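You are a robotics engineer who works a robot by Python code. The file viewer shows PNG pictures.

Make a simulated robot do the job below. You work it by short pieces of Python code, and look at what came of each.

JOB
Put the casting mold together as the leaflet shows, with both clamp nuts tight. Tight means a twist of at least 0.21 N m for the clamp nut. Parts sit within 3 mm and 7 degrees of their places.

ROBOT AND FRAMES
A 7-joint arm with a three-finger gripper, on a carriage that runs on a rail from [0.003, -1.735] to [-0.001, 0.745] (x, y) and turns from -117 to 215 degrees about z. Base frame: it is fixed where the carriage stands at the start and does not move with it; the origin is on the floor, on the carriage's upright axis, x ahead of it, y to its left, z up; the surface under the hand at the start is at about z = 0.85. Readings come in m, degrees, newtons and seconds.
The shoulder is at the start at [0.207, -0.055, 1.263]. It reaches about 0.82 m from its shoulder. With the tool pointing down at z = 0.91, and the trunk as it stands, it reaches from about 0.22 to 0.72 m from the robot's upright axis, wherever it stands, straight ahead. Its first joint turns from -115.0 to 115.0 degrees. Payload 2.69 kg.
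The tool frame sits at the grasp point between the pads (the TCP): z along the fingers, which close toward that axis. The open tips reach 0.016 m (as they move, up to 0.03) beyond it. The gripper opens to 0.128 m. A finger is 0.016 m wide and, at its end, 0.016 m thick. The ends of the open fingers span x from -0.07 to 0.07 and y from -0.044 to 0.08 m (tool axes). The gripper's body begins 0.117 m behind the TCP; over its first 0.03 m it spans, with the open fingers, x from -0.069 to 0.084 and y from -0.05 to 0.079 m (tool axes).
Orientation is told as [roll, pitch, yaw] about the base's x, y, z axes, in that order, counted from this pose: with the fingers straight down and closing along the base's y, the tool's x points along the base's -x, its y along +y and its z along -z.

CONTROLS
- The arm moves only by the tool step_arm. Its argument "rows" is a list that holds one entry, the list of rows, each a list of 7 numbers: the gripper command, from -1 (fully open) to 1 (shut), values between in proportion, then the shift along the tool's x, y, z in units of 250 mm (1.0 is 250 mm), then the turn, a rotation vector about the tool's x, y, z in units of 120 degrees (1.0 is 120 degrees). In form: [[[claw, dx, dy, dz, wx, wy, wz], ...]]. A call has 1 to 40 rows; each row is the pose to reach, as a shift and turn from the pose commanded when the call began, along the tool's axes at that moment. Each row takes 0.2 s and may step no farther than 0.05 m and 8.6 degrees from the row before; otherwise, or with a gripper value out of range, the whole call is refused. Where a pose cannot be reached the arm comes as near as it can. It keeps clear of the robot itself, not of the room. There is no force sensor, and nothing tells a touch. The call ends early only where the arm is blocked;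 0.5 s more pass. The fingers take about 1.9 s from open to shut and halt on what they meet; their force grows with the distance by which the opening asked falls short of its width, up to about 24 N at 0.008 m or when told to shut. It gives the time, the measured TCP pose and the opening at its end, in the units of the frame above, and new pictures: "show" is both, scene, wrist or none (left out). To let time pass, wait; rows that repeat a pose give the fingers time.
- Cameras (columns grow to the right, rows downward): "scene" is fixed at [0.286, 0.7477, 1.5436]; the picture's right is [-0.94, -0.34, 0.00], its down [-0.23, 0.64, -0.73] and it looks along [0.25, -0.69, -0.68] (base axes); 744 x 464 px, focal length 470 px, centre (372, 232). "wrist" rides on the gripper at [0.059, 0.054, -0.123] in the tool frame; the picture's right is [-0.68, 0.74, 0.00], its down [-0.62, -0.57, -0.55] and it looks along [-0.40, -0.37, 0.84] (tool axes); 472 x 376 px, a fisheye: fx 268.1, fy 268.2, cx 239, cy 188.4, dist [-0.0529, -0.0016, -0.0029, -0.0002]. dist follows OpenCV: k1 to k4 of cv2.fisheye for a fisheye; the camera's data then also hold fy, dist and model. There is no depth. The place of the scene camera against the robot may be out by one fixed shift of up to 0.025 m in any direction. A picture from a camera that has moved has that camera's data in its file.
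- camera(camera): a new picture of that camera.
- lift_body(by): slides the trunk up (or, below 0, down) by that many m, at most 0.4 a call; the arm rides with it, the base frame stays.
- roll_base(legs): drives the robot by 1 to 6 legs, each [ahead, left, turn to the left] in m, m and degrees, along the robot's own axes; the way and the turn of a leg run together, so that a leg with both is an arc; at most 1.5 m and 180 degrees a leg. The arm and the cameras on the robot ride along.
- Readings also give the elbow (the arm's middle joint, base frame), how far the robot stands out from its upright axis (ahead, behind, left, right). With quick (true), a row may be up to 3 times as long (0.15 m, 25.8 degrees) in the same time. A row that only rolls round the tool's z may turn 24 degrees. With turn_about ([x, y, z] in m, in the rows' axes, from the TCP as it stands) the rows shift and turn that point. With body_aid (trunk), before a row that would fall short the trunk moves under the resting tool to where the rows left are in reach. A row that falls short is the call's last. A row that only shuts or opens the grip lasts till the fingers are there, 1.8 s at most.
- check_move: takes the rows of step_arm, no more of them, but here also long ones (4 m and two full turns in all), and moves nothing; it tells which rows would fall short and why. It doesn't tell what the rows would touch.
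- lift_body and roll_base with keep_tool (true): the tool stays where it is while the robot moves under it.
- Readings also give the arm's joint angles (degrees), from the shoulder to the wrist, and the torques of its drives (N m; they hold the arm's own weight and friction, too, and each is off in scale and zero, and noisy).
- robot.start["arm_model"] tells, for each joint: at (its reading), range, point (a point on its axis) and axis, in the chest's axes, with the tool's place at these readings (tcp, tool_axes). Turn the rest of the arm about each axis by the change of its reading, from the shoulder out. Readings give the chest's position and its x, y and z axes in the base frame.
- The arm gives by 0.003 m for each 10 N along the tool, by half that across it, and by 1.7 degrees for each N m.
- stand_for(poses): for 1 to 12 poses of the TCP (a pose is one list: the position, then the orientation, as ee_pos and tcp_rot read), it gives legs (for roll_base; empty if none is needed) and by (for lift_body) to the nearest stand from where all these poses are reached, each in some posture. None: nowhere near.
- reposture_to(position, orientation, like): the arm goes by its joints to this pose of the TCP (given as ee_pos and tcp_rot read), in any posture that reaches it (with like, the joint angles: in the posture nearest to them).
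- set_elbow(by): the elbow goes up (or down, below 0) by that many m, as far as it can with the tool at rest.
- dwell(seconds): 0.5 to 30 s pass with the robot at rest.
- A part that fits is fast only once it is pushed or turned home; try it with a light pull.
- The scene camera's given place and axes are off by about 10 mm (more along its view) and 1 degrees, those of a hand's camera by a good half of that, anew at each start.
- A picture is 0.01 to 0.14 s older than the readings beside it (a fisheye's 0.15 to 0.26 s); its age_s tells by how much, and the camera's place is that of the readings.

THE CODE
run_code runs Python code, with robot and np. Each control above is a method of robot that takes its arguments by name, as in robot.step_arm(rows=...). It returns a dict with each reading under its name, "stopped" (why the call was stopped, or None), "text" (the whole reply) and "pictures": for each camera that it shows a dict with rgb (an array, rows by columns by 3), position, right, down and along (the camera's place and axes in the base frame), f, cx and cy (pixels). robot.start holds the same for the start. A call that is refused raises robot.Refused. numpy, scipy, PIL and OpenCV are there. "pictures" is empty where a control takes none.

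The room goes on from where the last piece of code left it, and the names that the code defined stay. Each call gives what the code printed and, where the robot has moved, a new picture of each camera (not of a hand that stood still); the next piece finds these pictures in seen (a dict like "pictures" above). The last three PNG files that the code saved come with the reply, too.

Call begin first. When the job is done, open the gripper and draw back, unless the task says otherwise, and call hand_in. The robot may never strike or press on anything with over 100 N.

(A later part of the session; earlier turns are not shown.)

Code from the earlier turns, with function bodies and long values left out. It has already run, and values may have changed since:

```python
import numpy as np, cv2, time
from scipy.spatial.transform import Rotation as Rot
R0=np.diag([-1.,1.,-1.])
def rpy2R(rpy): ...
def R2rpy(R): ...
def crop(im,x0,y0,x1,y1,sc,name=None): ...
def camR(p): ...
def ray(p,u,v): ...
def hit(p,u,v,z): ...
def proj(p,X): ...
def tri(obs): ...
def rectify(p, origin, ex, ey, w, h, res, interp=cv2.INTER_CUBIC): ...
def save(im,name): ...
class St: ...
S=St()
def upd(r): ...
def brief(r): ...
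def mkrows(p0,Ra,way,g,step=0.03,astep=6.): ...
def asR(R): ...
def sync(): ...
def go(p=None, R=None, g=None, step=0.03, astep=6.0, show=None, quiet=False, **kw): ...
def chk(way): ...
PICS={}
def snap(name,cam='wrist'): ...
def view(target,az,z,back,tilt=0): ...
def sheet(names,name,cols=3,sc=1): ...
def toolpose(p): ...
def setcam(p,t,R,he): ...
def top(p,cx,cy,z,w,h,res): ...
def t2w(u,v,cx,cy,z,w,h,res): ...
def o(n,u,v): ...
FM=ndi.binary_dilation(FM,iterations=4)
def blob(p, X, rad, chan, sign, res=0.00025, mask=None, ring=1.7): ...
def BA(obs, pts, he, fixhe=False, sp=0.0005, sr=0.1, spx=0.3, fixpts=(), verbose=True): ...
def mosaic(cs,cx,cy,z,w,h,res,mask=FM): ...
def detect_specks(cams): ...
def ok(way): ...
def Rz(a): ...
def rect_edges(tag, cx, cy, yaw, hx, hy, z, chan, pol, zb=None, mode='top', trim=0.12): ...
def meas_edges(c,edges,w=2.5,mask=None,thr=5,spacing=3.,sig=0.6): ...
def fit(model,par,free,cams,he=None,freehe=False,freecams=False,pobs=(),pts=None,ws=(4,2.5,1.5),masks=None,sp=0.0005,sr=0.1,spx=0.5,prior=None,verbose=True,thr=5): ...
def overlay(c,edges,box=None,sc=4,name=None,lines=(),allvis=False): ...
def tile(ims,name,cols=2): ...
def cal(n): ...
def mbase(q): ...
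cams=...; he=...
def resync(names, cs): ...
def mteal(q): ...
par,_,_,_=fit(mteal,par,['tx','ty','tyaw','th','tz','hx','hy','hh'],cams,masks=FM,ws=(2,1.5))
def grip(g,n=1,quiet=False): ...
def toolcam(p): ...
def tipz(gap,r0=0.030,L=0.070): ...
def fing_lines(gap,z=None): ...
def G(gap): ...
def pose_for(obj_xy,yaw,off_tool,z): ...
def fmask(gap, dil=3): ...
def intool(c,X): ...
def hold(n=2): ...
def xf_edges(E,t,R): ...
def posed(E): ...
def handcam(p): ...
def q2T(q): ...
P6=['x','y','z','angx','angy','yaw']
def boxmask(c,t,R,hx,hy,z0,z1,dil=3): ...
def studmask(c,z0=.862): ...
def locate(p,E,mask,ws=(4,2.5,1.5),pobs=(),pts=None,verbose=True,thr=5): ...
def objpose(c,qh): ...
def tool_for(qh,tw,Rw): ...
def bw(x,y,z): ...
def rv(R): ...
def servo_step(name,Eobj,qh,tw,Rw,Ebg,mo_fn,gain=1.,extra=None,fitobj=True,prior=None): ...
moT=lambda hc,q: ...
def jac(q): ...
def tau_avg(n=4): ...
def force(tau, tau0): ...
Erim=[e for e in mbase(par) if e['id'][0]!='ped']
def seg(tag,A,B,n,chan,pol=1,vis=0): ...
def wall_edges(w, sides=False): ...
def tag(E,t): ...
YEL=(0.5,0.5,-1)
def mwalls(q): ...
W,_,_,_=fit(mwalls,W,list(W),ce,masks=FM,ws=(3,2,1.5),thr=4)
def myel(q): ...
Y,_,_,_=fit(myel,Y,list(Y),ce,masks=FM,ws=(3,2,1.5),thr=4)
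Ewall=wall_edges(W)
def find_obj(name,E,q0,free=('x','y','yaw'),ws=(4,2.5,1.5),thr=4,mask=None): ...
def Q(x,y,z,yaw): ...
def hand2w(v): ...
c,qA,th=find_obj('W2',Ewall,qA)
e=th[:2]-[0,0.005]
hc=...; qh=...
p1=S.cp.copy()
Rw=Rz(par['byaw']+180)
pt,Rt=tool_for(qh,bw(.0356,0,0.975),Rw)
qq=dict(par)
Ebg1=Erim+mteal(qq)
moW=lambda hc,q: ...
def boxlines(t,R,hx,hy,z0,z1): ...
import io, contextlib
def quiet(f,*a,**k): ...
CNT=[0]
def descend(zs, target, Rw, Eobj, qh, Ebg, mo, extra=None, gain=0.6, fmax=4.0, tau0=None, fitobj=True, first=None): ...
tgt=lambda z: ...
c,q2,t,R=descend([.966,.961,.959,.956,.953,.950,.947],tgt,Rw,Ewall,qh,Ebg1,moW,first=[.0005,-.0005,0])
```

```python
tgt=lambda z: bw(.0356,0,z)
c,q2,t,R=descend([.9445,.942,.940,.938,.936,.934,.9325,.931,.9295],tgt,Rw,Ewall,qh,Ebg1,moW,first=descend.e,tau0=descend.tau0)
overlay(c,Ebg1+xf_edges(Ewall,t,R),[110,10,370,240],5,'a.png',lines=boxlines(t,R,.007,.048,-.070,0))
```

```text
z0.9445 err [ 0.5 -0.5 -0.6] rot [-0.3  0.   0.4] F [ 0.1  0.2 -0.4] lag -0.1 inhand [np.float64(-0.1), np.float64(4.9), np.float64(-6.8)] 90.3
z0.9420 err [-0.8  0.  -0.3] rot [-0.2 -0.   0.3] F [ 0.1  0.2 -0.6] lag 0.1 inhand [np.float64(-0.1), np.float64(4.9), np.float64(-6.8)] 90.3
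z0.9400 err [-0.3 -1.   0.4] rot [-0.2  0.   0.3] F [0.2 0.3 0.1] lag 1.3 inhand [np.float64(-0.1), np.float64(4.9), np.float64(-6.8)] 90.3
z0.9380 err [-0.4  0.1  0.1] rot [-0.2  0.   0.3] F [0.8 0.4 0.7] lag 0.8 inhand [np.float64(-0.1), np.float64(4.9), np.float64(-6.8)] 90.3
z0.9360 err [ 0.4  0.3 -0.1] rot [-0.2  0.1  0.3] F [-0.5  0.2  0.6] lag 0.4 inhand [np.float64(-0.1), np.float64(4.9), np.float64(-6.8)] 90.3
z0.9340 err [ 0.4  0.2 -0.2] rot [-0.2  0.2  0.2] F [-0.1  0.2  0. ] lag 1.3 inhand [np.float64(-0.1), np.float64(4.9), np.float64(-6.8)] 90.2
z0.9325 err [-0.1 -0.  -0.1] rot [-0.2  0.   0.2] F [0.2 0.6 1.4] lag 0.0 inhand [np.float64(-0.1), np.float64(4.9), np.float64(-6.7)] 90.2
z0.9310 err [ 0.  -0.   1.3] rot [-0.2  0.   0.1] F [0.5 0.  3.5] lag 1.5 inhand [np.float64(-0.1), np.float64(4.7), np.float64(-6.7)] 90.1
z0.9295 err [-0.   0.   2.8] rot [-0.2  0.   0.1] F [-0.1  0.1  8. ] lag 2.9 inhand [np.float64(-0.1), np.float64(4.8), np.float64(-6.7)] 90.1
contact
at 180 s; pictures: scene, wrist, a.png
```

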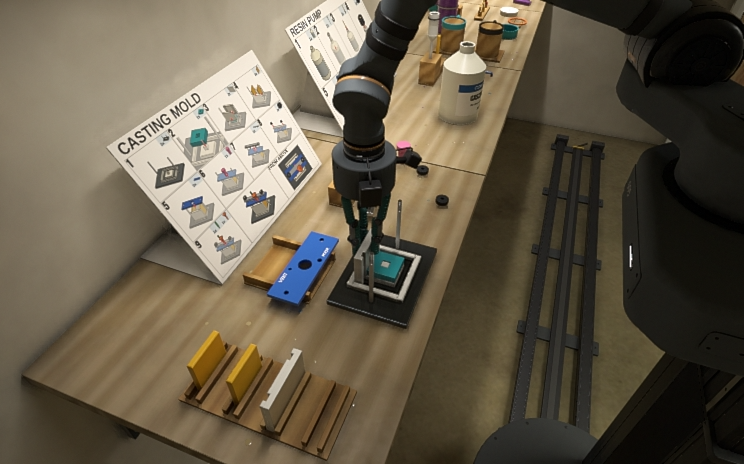

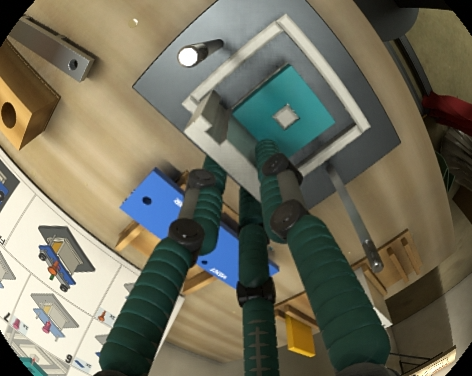

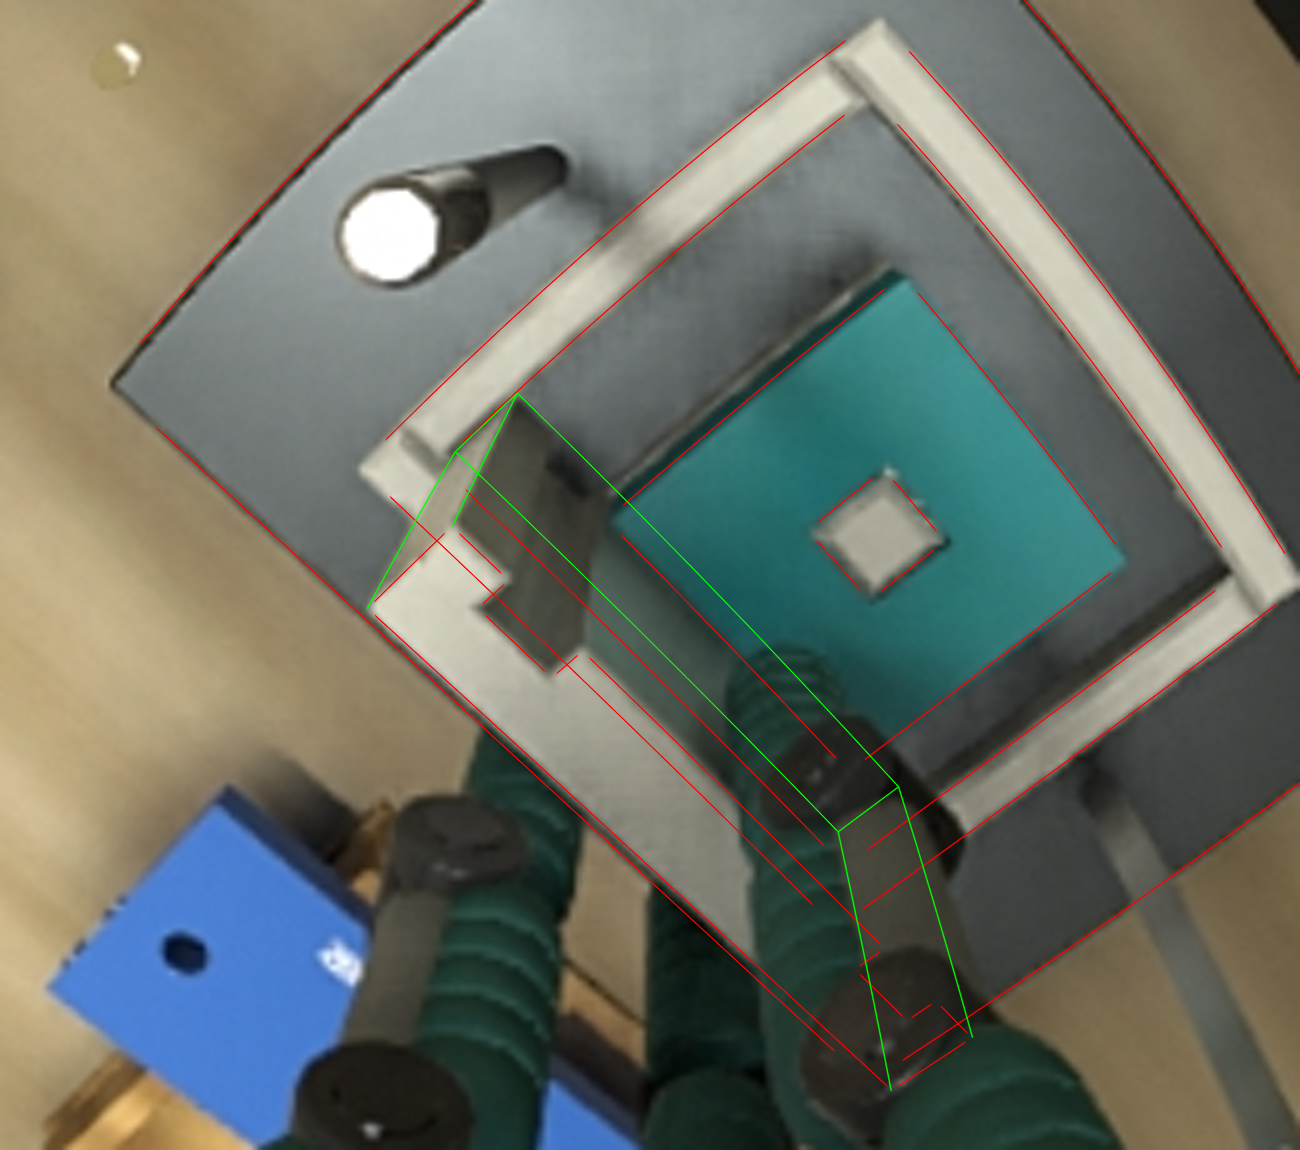

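```python
go(S.cp+[0,0,0.002]); grip(G(0.030)); grip(G(0.048),2)
p1=S.cp.copy(); p1[2]=0.975; go(p1,step=0.008); hold()
p=snap('W6'); c0=cal('W6'); mk=fmask(S.gap)
qAw=Q(*bw(.0356,0,.9323),180.25)
c=locate(p,Ebg1,mk|studmask(c0)|boxmask(c0,*q2T(qAw),.007,.048,-.07,0))
qAw,_,_,_=fit(posed(Ewall),qAw,['x','y','yaw'],{'a':c},masks=mk,thr=4); print('in base',(Rz(par['byaw']).T@(q2T(qAw)[0]-bw(0,0,0))*1e3).round(2))
p1[2]=1.04; go(p1)
qC=Q(W['cx'],W['cy'],W['wz'],W['cyaw'])
pW,RW=pose_for((qC['x'],qC['y']),90.25,(0,0.0048),1.04)
go(pW,RW); pW[2]=0.97; go(pW); hold(4)
c,qC,th=find_obj('W7',Ewall,qC)
overlay(c,posed(Ewall)(qC),[100,40,400,290],4,'a.png')
```

```text
t180.8 p [0.5228, 0.1749, 0.9392] rot [0.1, 0.0, 90.4] gap 0.0238 err [-0.  -1.3  0.9] [-0.   0.1  0.3] q [55.1, -70.5, 58.4, 98.1, -6.9, 27.4, -82.0]
g 0.53125 gap 0.0297 p [0.5229 0.1762 0.9383] t 181.4
g 0.25 gap 0.0484 p [0.5227 0.1762 0.9385] t 182.4
t183.9 p [0.5216, 0.1749, 0.974] rot [0.1, 0.0, 90.4] gap 0.0484 err [-1.2 -1.3 -1. ] [-0.   0.1  0.3] q [54.9, -70.3, 52.6, 100.4, -8.0, 31.5, -83.1]
edges 145 med px 0.25 
pose rms [0.1  0.18 1.01 0.1  0.05 0.04]
edges 40 med px 0.15 x=518.37(0.07) y=175.46(0.14) yaw=180.33(0.16)
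in base [3.578e+01 3.000e-02 9.323e+02]
t185.6 p [0.5229, 0.1754, 1.0403] rot [0.1, 0.0, 90.4] gap 0.0484 err [ 0.1 -0.8  0.3] [-0.   0.1  0.3] q [54.1, -69.3, 41.7, 101.5, -11.1, 43.0, -86.4]
t188.0 p [0.5378, 0.4681, 1.0393] rot [0.3, 0.2, 90.3] gap 0.0484 err [ 1.3  2.2 -0.7] [-0.2  0.3  0. ] q [18.5, -62.4, 53.5, 75.0, -16.3, 60.7, -62.8]
t189.0 p [0.5372, 0.4647, 0.9691] rot [0.2, 0.2, 90.4] gap 0.0484 err [ 0.7 -1.2 -0.9] [-0.2  0.2  0.1] q [19.2, -63.0, 62.7, 74.3, -13.1, 50.4, -59.9]
edges 39 med px 0.12 x=532.31(0.08) y=466.83(0.15) yaw=0.35(0.17)
W7 in hand [  0.7   3.9 -44.5] rel yaw [ -0.2  -0.2 -90. ]
at 190 s; pictures: scene, wrist, a.png
```

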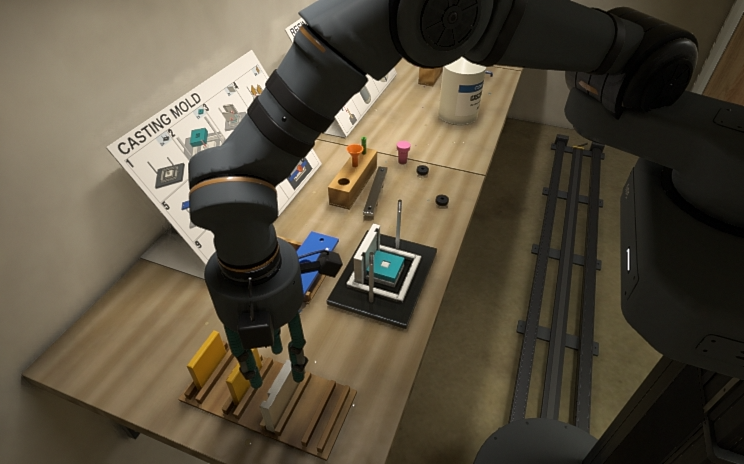

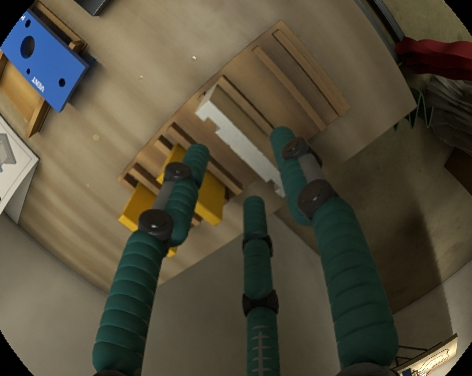

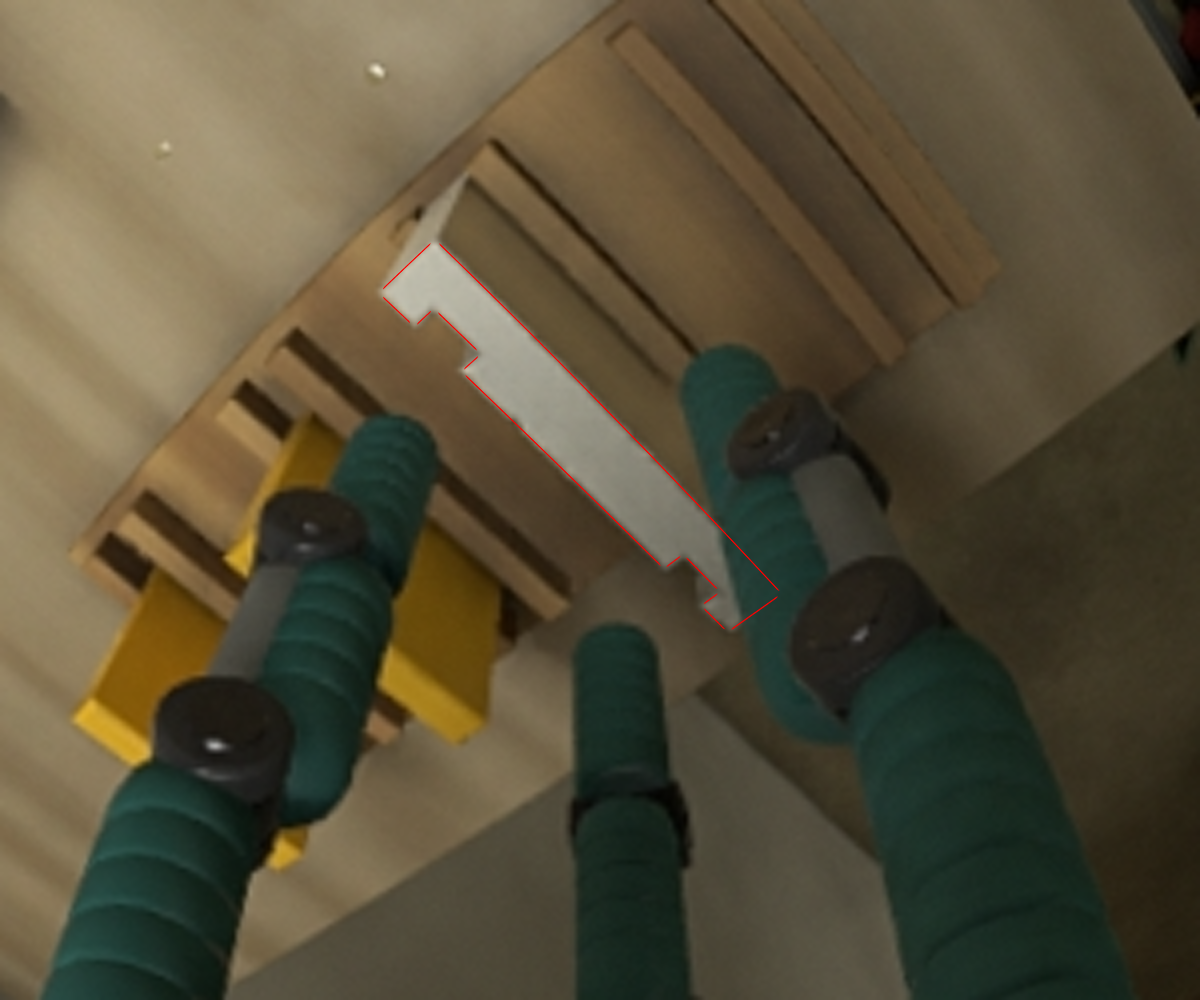

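```python
p1=S.cp+hand2w([.0005,-.0006,0]); p1[2]=0.933; go(p1,step=0.012); hold()
c,qC,th=find_obj('W8',Ewall,qC)
e=th[:2]-[0,0.0048]
assert np.abs(e).max()<0.004
if np.abs(e).max()>0.0006: go(S.cp+hand2w([e[0],e[1],0])); hold()
tau0=tau_avg(2)
for gp in (0.036,0.028,0.024,0.020,0.012): grip(G(gp))
print(force(tau_avg(2),tau0).round(2))
p1=S.cp.copy(); p1[2]=0.96; go(p1,step=0.006); p1[2]=1.0; go(p1,step=0.015); hold()
p=snap('W9'); hc=handcam(p); mk=fmask(S.gap)
qh=Q(0,.0048,th[2],-90)
qh,_,_,_=fit(posed(Ewall),qh,P6,{'a':hc},masks=mk,ws=(4,2.5,1.5),prior={'angx':(0,.5),'angy':(0,.5),'z':(th[2],.0005)},thr=4)
assert abs(S.gap-0.024)<0.002
qh.update(angx=0,angy=0)
p1=S.cp.copy(); p1[2]=1.09; go(p1)
Rw=Rz(par['byaw'])
pt,Rt=tool_for(qh,bw(-.0358,0,1.083),Rw); go(pt,Rt)
pt,Rt=tool_for(qh,bw(-.0358,0,1.01),Rw); go(pt,Rt,step=0.02); hold()
EA=tag(posed(Ewall)(qAw),'A')
Ebg2=[e for e in Erim if not(e['id'][0] in('rin','rout') and e['id'][1]==0)]+EA
exA=lambda c: boxmask(c,*q2T(qAw),.007,.048,-.07,0,0)&~boxmask(c,*q2T(qAw),.007,.048,-.0001,0,4)
c,q2,t,R=servo_step('W10',Ewall,qh,bw(-.0358,0,1.01),Rw,Ebg2,moW,extra=exA)
overlay(c,Ebg2+xf_edges(Ewall,t,R),[110,10,370,240],5,'a.png',lines=boxlines(t,R,.007,.048,-.070,0))
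```

```text
t191.0 p [0.5376, 0.4674, 0.9328] rot [0.3, 0.2, 90.4] gap 0.0484 err [ 0.5  1.  -0.2] [-0.2  0.3  0.1] q [20.2, -64.2, 69.4, 70.0, -12.3, 47.5, -58.8]
edges 33 med px 0.24 x=532.14(0.08) y=466.30(0.14) yaw=0.25(0.18)
W8 in hand [ 0.  5. -7.] rel yaw [ -0.1  -0.2 -90.1]
g 0.4375 gap 0.0357 p [0.5367 0.4659 0.9326] t 192.6
g 0.5625 gap 0.0283 p [0.5367 0.4659 0.9326] t 193.2
g 0.625 gap 0.0243 p [0.5367 0.4659 0.9326] t 193.8
g 0.6875 gap 0.0239 p [0.5368 0.4659 0.9326] t 194.4
g 0.8125 gap 0.0239 p [0.5367 0.4659 0.9325] t 195.0
[-0.5  -0.05  0.02  0.   -0.04 -0.01]
t197.0 p [0.5371, 0.4658, 0.9606] rot [0.1, 0.1, 90.4] gap 0.0239 err [ 0.  -0.6  0.6] [-0.1  0.1  0.1] q [20.5, -64.6, 65.3, 71.9, -13.0, 50.1, -59.6]
t198.0 p [0.5366, 0.4654, 0.9999] rot [0.2, 0.2, 90.4] gap 0.0239 err [-0.5 -1.  -0.1] [-0.2  0.2  0.1] q [20.4, -64.5, 59.4, 74.0, -14.4, 54.6, -60.8]
edges 21 med px 0.15 x=-0.23(0.15) y=5.12(0.28) z=-7.20(0.48) angx=0.05(0.49) angy=0.15(0.49) yaw=-90.02(0.43)
t199.6 p [0.5385, 0.4662, 1.0899] rot [0.2, 0.2, 90.4] gap 0.0239 err [ 1.4 -0.2 -0.1] [-0.2  0.2  0.1] q [17.2, -60.7, 47.9, 74.4, -18.5, 67.9, -65.6]
t202.4 p [0.4503, 0.1761, 1.0904] rot [0.2, 0.2, 90.4] gap 0.0239 err [-1.6  0.7  0.2] [-0.2  0.2  0.1] q [59.0, -78.2, 27.5, 116.3, -11.0, 42.3, -82.1]
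t203.6 p [0.4511, 0.1741, 1.0161] rot [0.2, 0.2, 90.4] gap 0.0239 err [-0.8 -1.3 -1.1] [-0.2  0.2  0.1] q [60.4, -79.6, 38.9, 117.5, -7.0, 27.6, -78.2]
edges 21 med px 0.15 x=-0.17(0.14) y=5.05(0.30) z=-7.30(0.40) angx=0.04(0.49) angy=0.12(0.49) yaw=-90.08(0.51)
edges 91 med px 0.27 
pose rms [0.52 0.15 0.83 0.03 0.04 0.01]
W10 obj err [-0.79 -0.97 -0.98] [-0.06  0.34  0.05] tool-cmd [-0.83 -1.01 -0.9 ] tau [ -0.17  -0.83 -12.88  -3.81   0.09   0.1   -0.13]
at 204 s; pictures: scene, wrist, a.png
```

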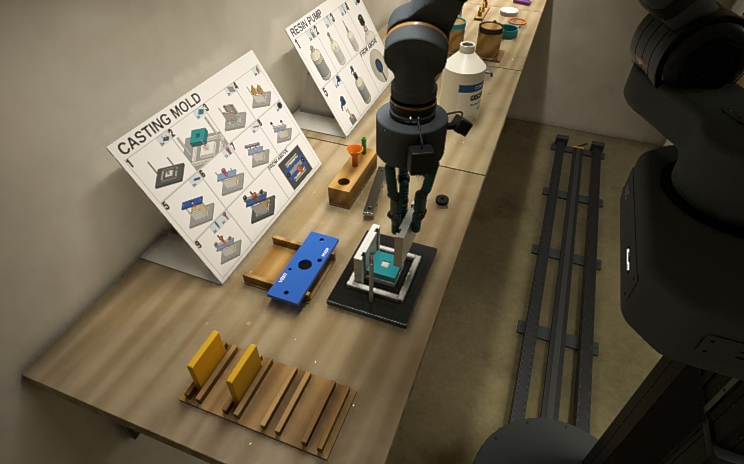

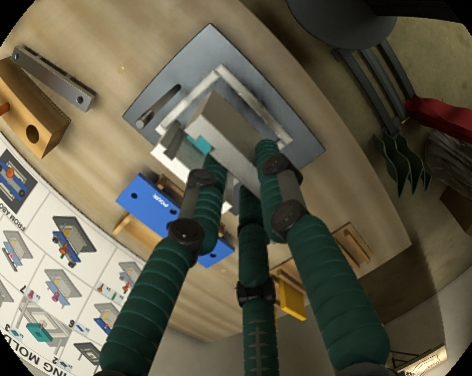

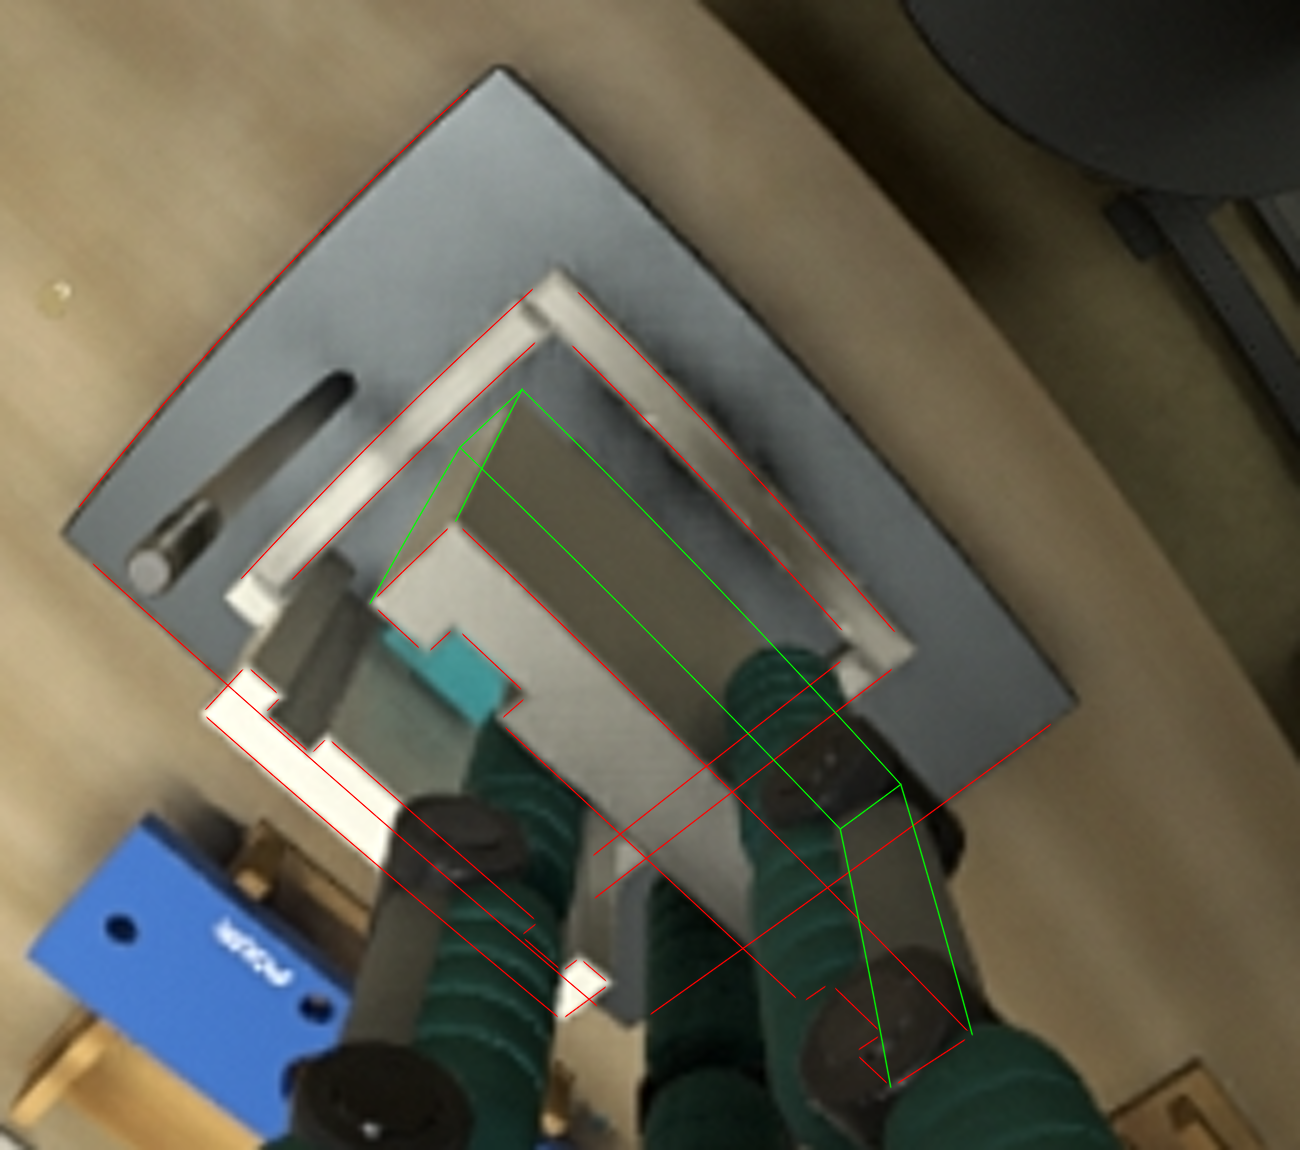

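```python
S.cR=Rot.from_rotvec(np.radians([-0.1,0.18,0.08])).as_matrix()@S.cR
pt,Rt=tool_for(qh,bw(-.0358,0,0.975),Rw); go(pt,Rt,step=0.01); hold()
tgt=lambda z: bw(-.036,0,z)
c,q2,t,R=descend([.970,.964,.960,.958,.955,.952,.948,.9445],tgt,Rw,Ewall,qh,Ebg2,moW,extra=exA)
overlay(c,Ebg2+xf_edges(Ewall,t,R),[110,10,370,240],5,'a.png',lines=boxlines(t,R,.007,.048,-.070,0))
```

```text
t205.3 p [0.4503, 0.1743, 0.9837] rot [-0.2, -0.1, 90.2] gap 0.0239 err [-1.6 -1.1  1.5] [ 0.1 -0.2 -0.1] q [61.1, -80.5, 44.7, 117.2, -5.1, 20.6, -76.3]
z0.9700 err [-0.2 -0.4 -0.6] rot [ 0.1 -0.1  0.1] F [0. 0. 0.] lag 0.6 inhand [np.float64(-0.1), np.float64(5.1), np.float64(-7.3)] -89.9
z0.9640 err [ 0.5 -0.1 -0.8] rot [ 0.1 -0.1 -0.2] F [ 0.1 -0.2 -0.4] lag 0.3 inhand [np.float64(-0.1), np.float64(4.9), np.float64(-7.3)] -90.2
z0.9600 err [ 0.2 -0.5 -1.3] rot [ 0.1 -0.1 -0. ] F [ 0.6 -0.4 -2.2] lag -0.3 inhand [np.float64(-0.1), np.float64(5.0), np.float64(-7.3)] -90.0
z0.9580 err [ 0.3 -0.4 -0.9] rot [ 0.1 -0.2 -0.1] F [ 0.2 -0.1 -1.2] lag 0.1 inhand [np.float64(-0.0), np.float64(5.0), np.float64(-7.3)] -90.1
z0.9550 err [-0.1  0.5 -0.6] rot [ 0.  -0.2  0. ] F [ 0.5  0.2 -1.3] lag 0.9 inhand [np.float64(-0.1), np.float64(5.1), np.float64(-7.2)] -89.9
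z0.9520 err [ 0.2  0.2 -1.4] rot [ 0.1 -0.1  0. ] F [ 0.5 -0.2 -2. ] lag 0.2 inhand [np.float64(-0.0), np.float64(5.0), np.float64(-7.3)] -90.0
z0.9480 err [ 0.1  0.1 -0.6] rot [ 0.1 -0.2  0.2] F [ 0.7  0.1 -1.6] lag 0.9 inhand [np.float64(-0.1), np.float64(5.1), np.float64(-7.3)] -89.8
z0.9445 err [ 0.4  0.1 -1.3] rot [ 0.1 -0.2 -0.1] F [ 0.9 -0.1 -1.8] lag 0.2 inhand [np.float64(-0.1), np.float64(5.0), np.float64(-7.2)] -90.1
at 217 s; pictures: scene, wrist, a.png
```

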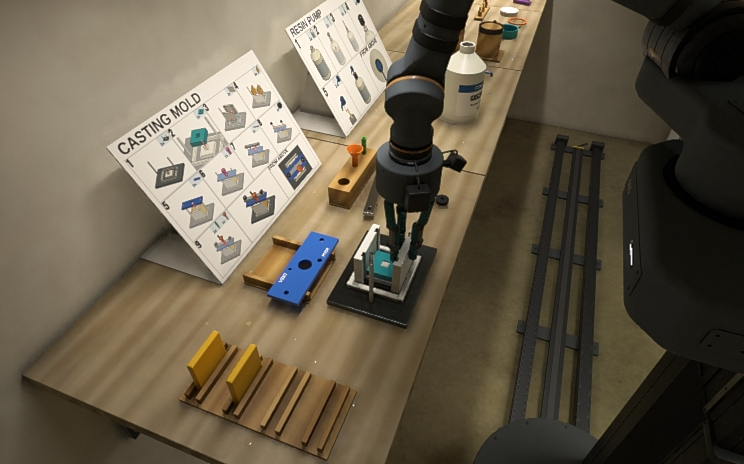

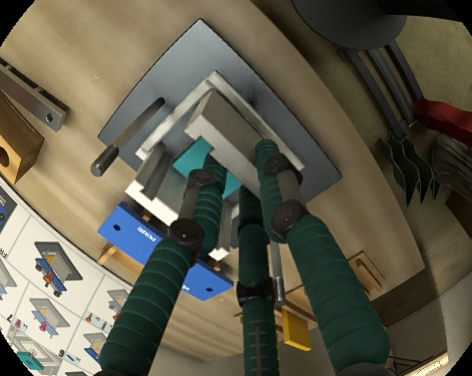

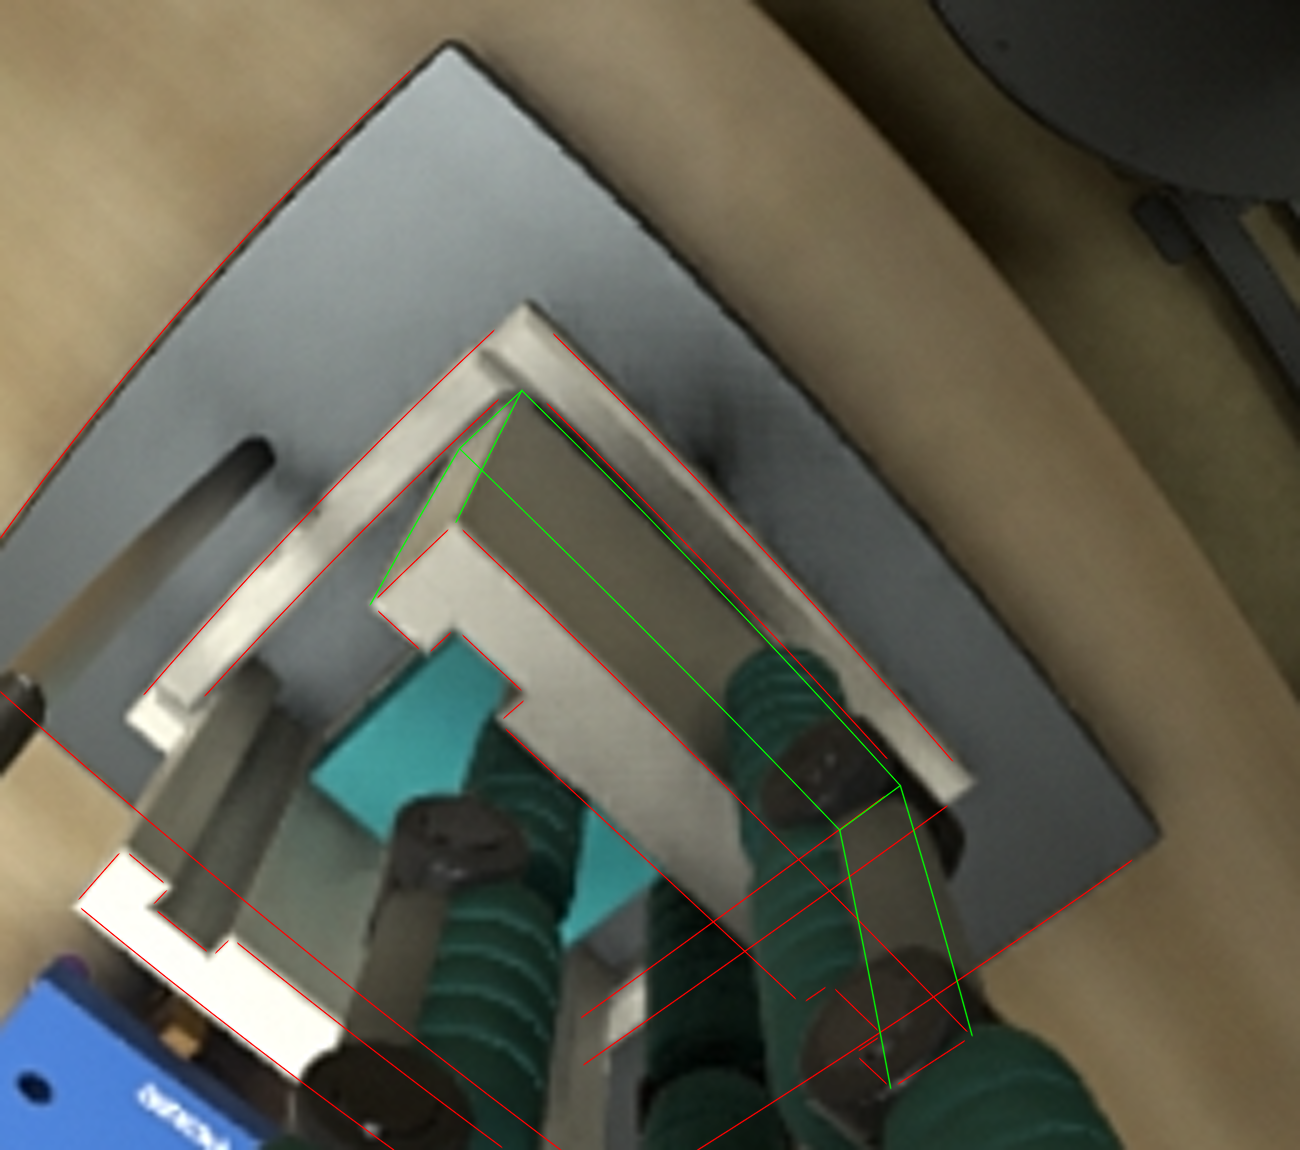

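```python
tgt=lambda z: bw(-.0357,0,z)
c,q2,t,R=descend([.942,.940,.938,.936,.9345,.933,.9315,.930,.9285],tgt,Rw,Ewall,qh,Ebg2,moW,extra=exA,first=[0,0,0])
```

```text
z0.9420 err [-0.8 -0.4 -1.5] rot [ 0.1 -0.2 -0. ] F [0. 0. 0.] lag -0.1 inhand [np.float64(-0.1), np.float64(5.0), np.float64(-7.3)] -90.0
z0.9400 err [ 0.3 -0.1 -1.4] rot [ 0.1 -0.1  0.3] F [ 0.2  0.3 -0.4] lag 0.3 inhand [np.float64(-0.1), np.float64(5.2), np.float64(-7.3)] -89.7
z0.9380 err [-0.3 -0.1 -0.8] rot [ 0.1 -0.2  0.1] F [ 0.8  0.9 -0.5] lag 0.9 inhand [np.float64(-0.1), np.float64(5.1), np.float64(-7.3)] -89.8
z0.9360 err [-0.  -0.1 -1.2] rot [ 0.1 -0.2 -0. ] F [ 0.1  0.3 -0.4] lag 0.4 inhand [np.float64(-0.1), np.float64(5.0), np.float64(-7.2)] -90.0
z0.9345 err [ 0.  -0.1 -1.7] rot [ 0.1 -0.1 -0. ] F [ 0.5  0.3 -0.7] lag 0.1 inhand [np.float64(-0.1), np.float64(5.0), np.float64(-7.3)] -90.1
z0.9330 err [-0.1  0.2 -0.3] rot [-0.  -0.   0.1] F [0.3 0.5 2. ] lag 1.5 inhand [np.float64(-0.1), np.float64(5.2), np.float64(-7.3)] -89.8
z0.9315 err [-0.2  0.2  1.2] rot [-0.1  0.   0.4] F [ 0.1 -0.   5. ] lag 2.9 inhand [np.float64(-0.1), np.float64(5.3), np.float64(-7.3)] -89.5
contact
at 225 s; pictures: scene, wrist
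```

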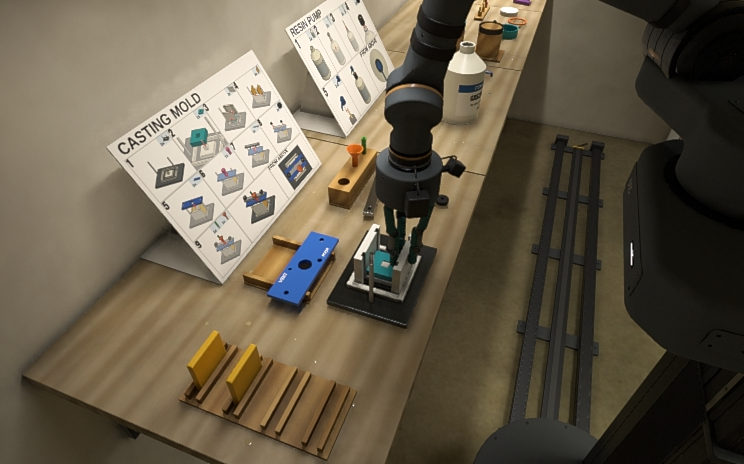

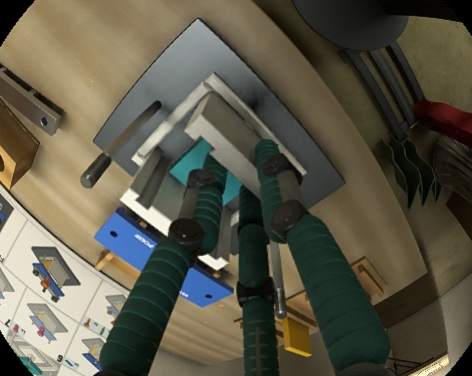

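```python
go(S.cp+[0,0,0.002]); grip(G(0.030)); grip(G(0.048),2)
p1=S.cp.copy(); p1[2]=0.975; go(p1,step=0.008); p1[2]=1.045; go(p1)
grip(-1,2)
B=bw(0,0,0)
for i,v in enumerate([(B,47,1.04,-0.05,0),(B,90,1.04,-0.03,0),(B,0,1.04,-0.07,0),(B,-90,1.04,-0.03,0),(B,-45,1.04,0.0,0)]):
    p_,R_=view(*v)
    if not ok([(p_,R_)]): continue
    r=go(p_,R_); hold()
    if r['stopped']: break
    snap('F%d'%i)
cf={n:cal(n) for n in PICS if n[0]=='F'}
W2=dict(W); a=bw(.0357,0,0); b=bw(-.0357,0,0); W2.update(ax=a[0],ay=a[1],ayaw=180.25,cx=b[0],cy=b[1],cyaw=.25,wz=.9324)
def occ(c): return FM|studmask(c)
Epl=[e for e in Erim if e['id'][0] in('pl',)]+[e for e in Erim if e['id'][0] in('rout',) and e['id'][1] in (1,3)]
W2,_,cf,_=fit(lambda q:mwalls(q)+Epl,W2,list(W2),cf,he=he,freecams=True,masks={n:occ(c) for n,c in cf.items()},ws=(3,2,1.5),thr=4)
for k in 'ac': print((Rz(par['byaw']).T@(np.array([W2[k+'x'],W2[k+'y'],0])-B)*1e3).round(2))
tile([top(cf[n],B[0],B[1],W2['wz'],0.2,0.12,0.0003) for n in cf],'a.png',2)
```

```text
t225.1 p [0.4514, 0.1756, 0.9417] rot [-0.2, 0.0, 90.3] gap 0.0239 err [-0.4 -0.5  1. ] [ 0.  -0.2  0. ] q [64.8, -84.5, 54.8, 111.6, -4.1, 15.5, -74.3]
g 0.53125 gap 0.0292 p [0.4521 0.1753 0.941 ] t 225.7
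g 0.25 gap 0.0478 p [0.4533 0.1764 0.9408] t 226.7
t228.3 p [0.4509, 0.1757, 0.9748] rot [-0.2, 0.0, 90.3] gap 0.0478 err [-0.9 -0.4 -0.2] [ 0.  -0.2  0. ] q [64.3, -84.0, 48.5, 114.1, -5.1, 19.9, -75.6]
t229.3 p [0.451, 0.1758, 1.0457] rot [-0.3, -0.1, 90.3] gap 0.0478 err [-0.8 -0.3  0.7] [ 0.1 -0.3  0. ] q [62.0, -81.7, 35.8, 116.5, -8.1, 31.7, -78.7]
g -1 gap 0.1282 p [0.4514 0.1776 1.0463] t 230.8
t232.0 p [0.515, 0.2125, 1.0412] rot [-0.1, -0.1, 89.8] gap 0.1282 err [-1.7  0.7  1.2] [ 0.1 -0.1  0.2] q [51.8, -72.3, 42.4, 102.6, -10.3, 40.5, -79.9]
t234.4 p [0.4813, 0.2043, 1.0413] rot [-0.2, 0.0, 132.7] gap 0.1282 err [-1.3 -1.   1.3] [ 0.1 -0.1  0.1] q [54.1, -75.4, 37.5, 111.3, -8.9, 35.8, -120.8]
t238.3 p [0.552, 0.1734, 1.0407] rot [0.0, 0.1, 42.3] gap 0.1282 err [-0.6 -1.9  0.7] [-0.1  0.1 -0.3] q [49.5, -62.8, 44.4, 96.0, -12.0, 46.3, -41.1]
t242.3 p [0.482, 0.1447, 1.0401] rot [0.2, 0.0, -47.3] gap 0.1282 err [-0.6 -0.6  0.1] [ 0.1 -0.1  0.1] q [56.9, -69.4, 36.5, 114.2, -8.4, 33.8, 50.9]
t244.8 p [0.4824, 0.1741, 1.0403] rot [0.2, -0.2, -2.4] gap 0.1282 err [-0.2 -1.2  0.3] [ 0.2 -0.2  0. ] q [54.1, -70.9, 36.1, 114.0, -8.8, 34.5, 10.3]
edges 789 med px 0.16 wt=6.82(0.03) wl=47.87(0.10) g0=27.81(0.12) g1=39.36(0.14) gd=4.87(0.08) ax=517.93(0.13) ay=174.94(0.10) ayaw=180.49(0.09) cx=446.86(0.09) cy=174.83(0.10) cyaw=0.46(0.09) wz=933.18(0.40)
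pose rms [0.19 0.42 0.4  0.04 0.05 0.03]
[35.33 -0.49  0.  ]
[-35.74  -0.3    0.  ]
at 245 s; pictures: scene, wrist, a.png
```

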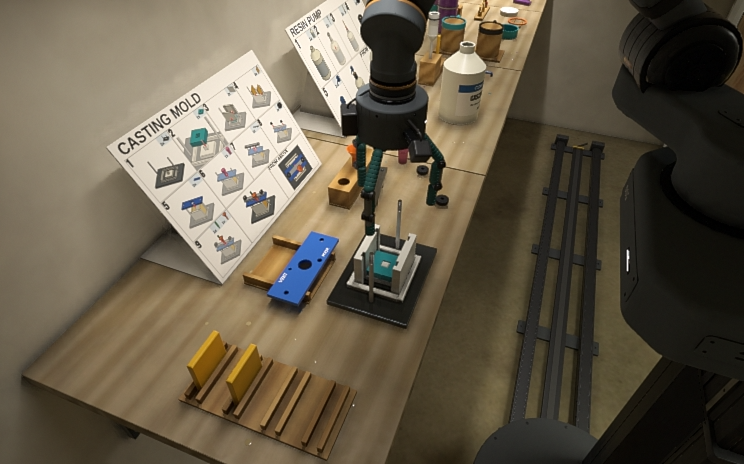

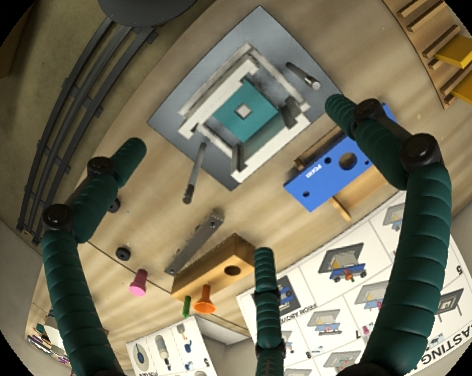

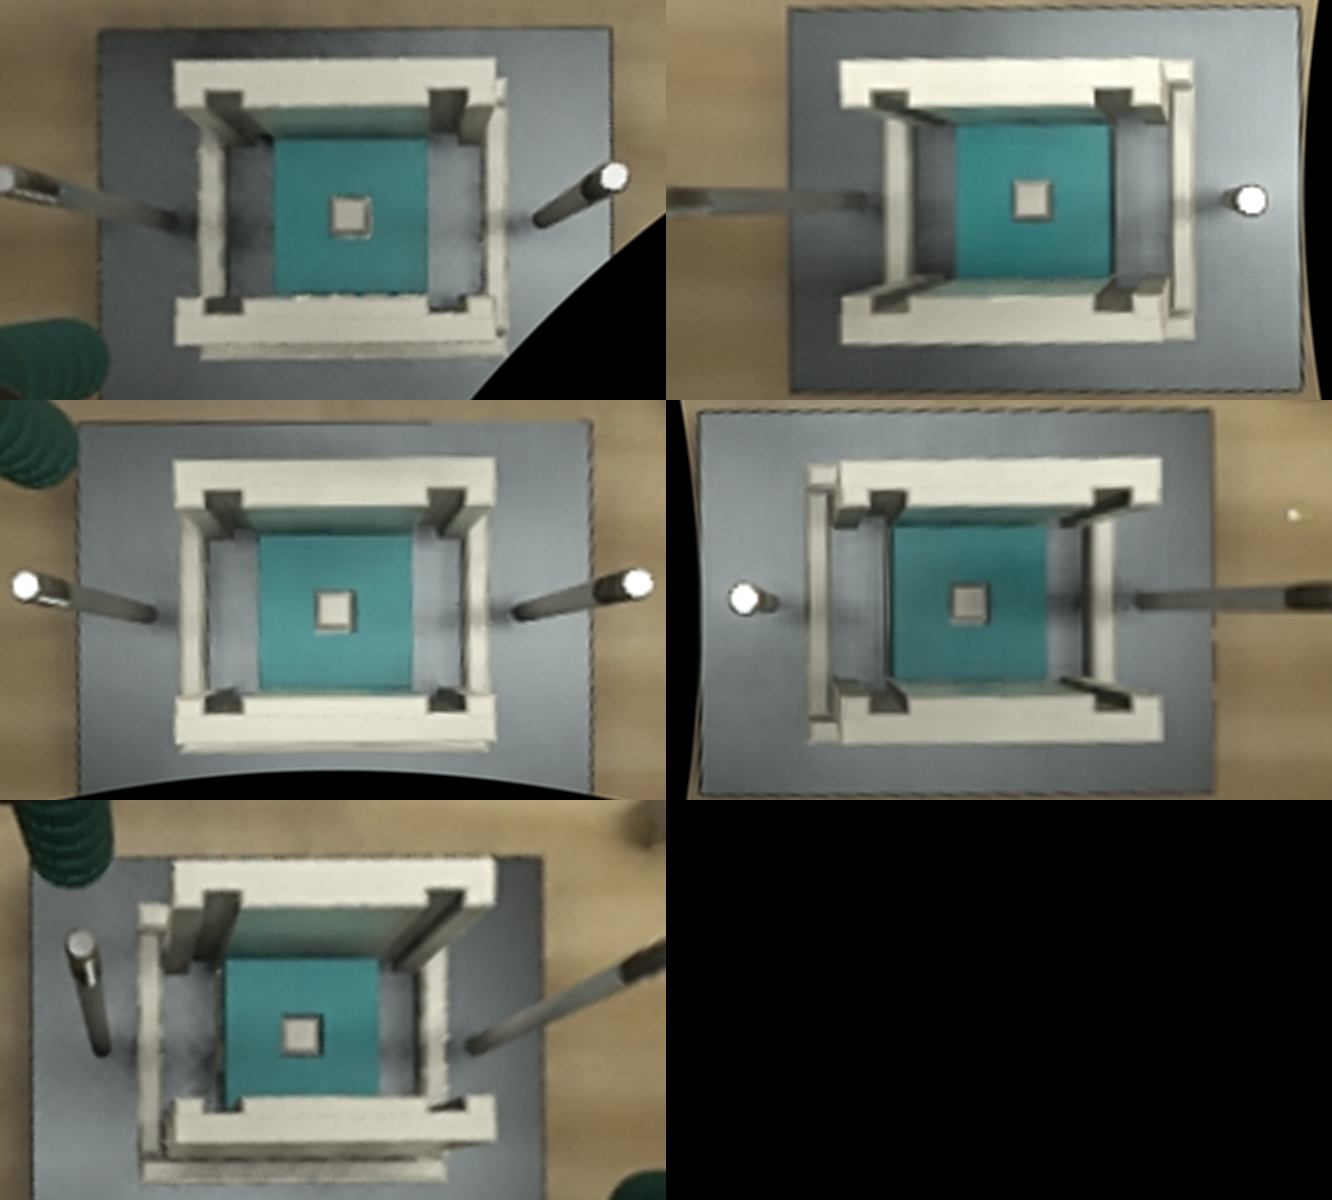

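```python
allc=dict(cams); allc.update(cf)
ST={}
for sg in (1,-1):
    X=bw(0,sg*.072,.985); ob=[]
    for it in range(2):
        ob=[]
        for n,c in allc.items():
            b=blob(c,X,.004,[0,0,1],1,mask=FM,ring=1.7)
            if b and np.linalg.norm(b[0]-X)<0.003:
                u=proj(c,b[0]); 
                if c['rgb'][int(round(u[1])),int(round(u[0]))].min()>225: ob.append((c,*u,n,b[1]))
        X,e=tri([o[:3] for o in ob])
    print(sg,X.round(4),(Rz(par['byaw']).T@(X-B)*1e3).round(2),[(o[3],round(o[4]*1e3,1)) for o in ob],np.abs(e).max()); ST[sg]=X
Eyel=rect_edges('Y',0,0,0,.005,.0329,0,YEL,1)
qY=Q(Y['y1x'],Y['y1y'],Y['yz'],Y['y1yaw'])
grip(G(0.044))
pW,RW=pose_for((qY['x'],qY['y']),90.2,(0,0.0043),1.04)
if ok([(pW,RW),(pW-[0,0,.11],RW)]):
    go(pW,RW); pW[2]=0.97; go(pW); hold(4)
    c,qY,th=find_obj('Y1',Eyel,qY)
    overlay(c,posed(Eyel)(qY),[100,40,400,290],4,'a.png')
```

```text
1 [0.4823 0.2472 0.9857] [2.0000e-02 7.1950e+01 9.8569e+02] [('C4', np.float64(3.4)), ('C6', np.float64(3.2)), ('C7', np.float64(3.2)), ('F2', np.float64(3.1)), ('F3', np.float64(3.0))] 0.5
-1 [0.483  0.1036 0.9853] [ 1.2000e-01 -7.1700e+01  9.8535e+02] [('B1', np.float64(3.0)), ('C3', np.float64(3.1)), ('C4', np.float64(3.3)), ('C7', np.float64(3.3)), ('F0', np.float64(3.5)), ('F1', np.float64(3.0)), ('F2', np.float64(3.2))] 0.8
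g 0.3125 gap 0.0436 p [0.4826 0.1743 1.0402] t 246.7
t250.4 p [0.6007, 0.4647, 1.0416] rot [0.0, 0.2, 90.4] gap 0.0436 err [-0.4 -1.3  1.6] [-0.2 -0.   0.2] q [7.3, -43.6, 57.9, 64.4, -18.7, 68.0, -72.9]
t251.4 p [0.6016, 0.4653, 0.9687] rot [0.1, 0.1, 90.3] gap 0.0436 err [ 0.5 -0.7 -1.3] [-0.1  0.1  0.1] q [9.6, -46.6, 68.7, 60.2, -16.1, 59.9, -69.4]
edges 27 med px 0.12 x=597.09(0.08) y=466.46(0.25) yaw=0.34(0.30)
Y1 in hand [  0.9   4.8 -45.3] rel yaw [  0.   0. -90.]
at 252 s; pictures: scene, wrist, a.png
```

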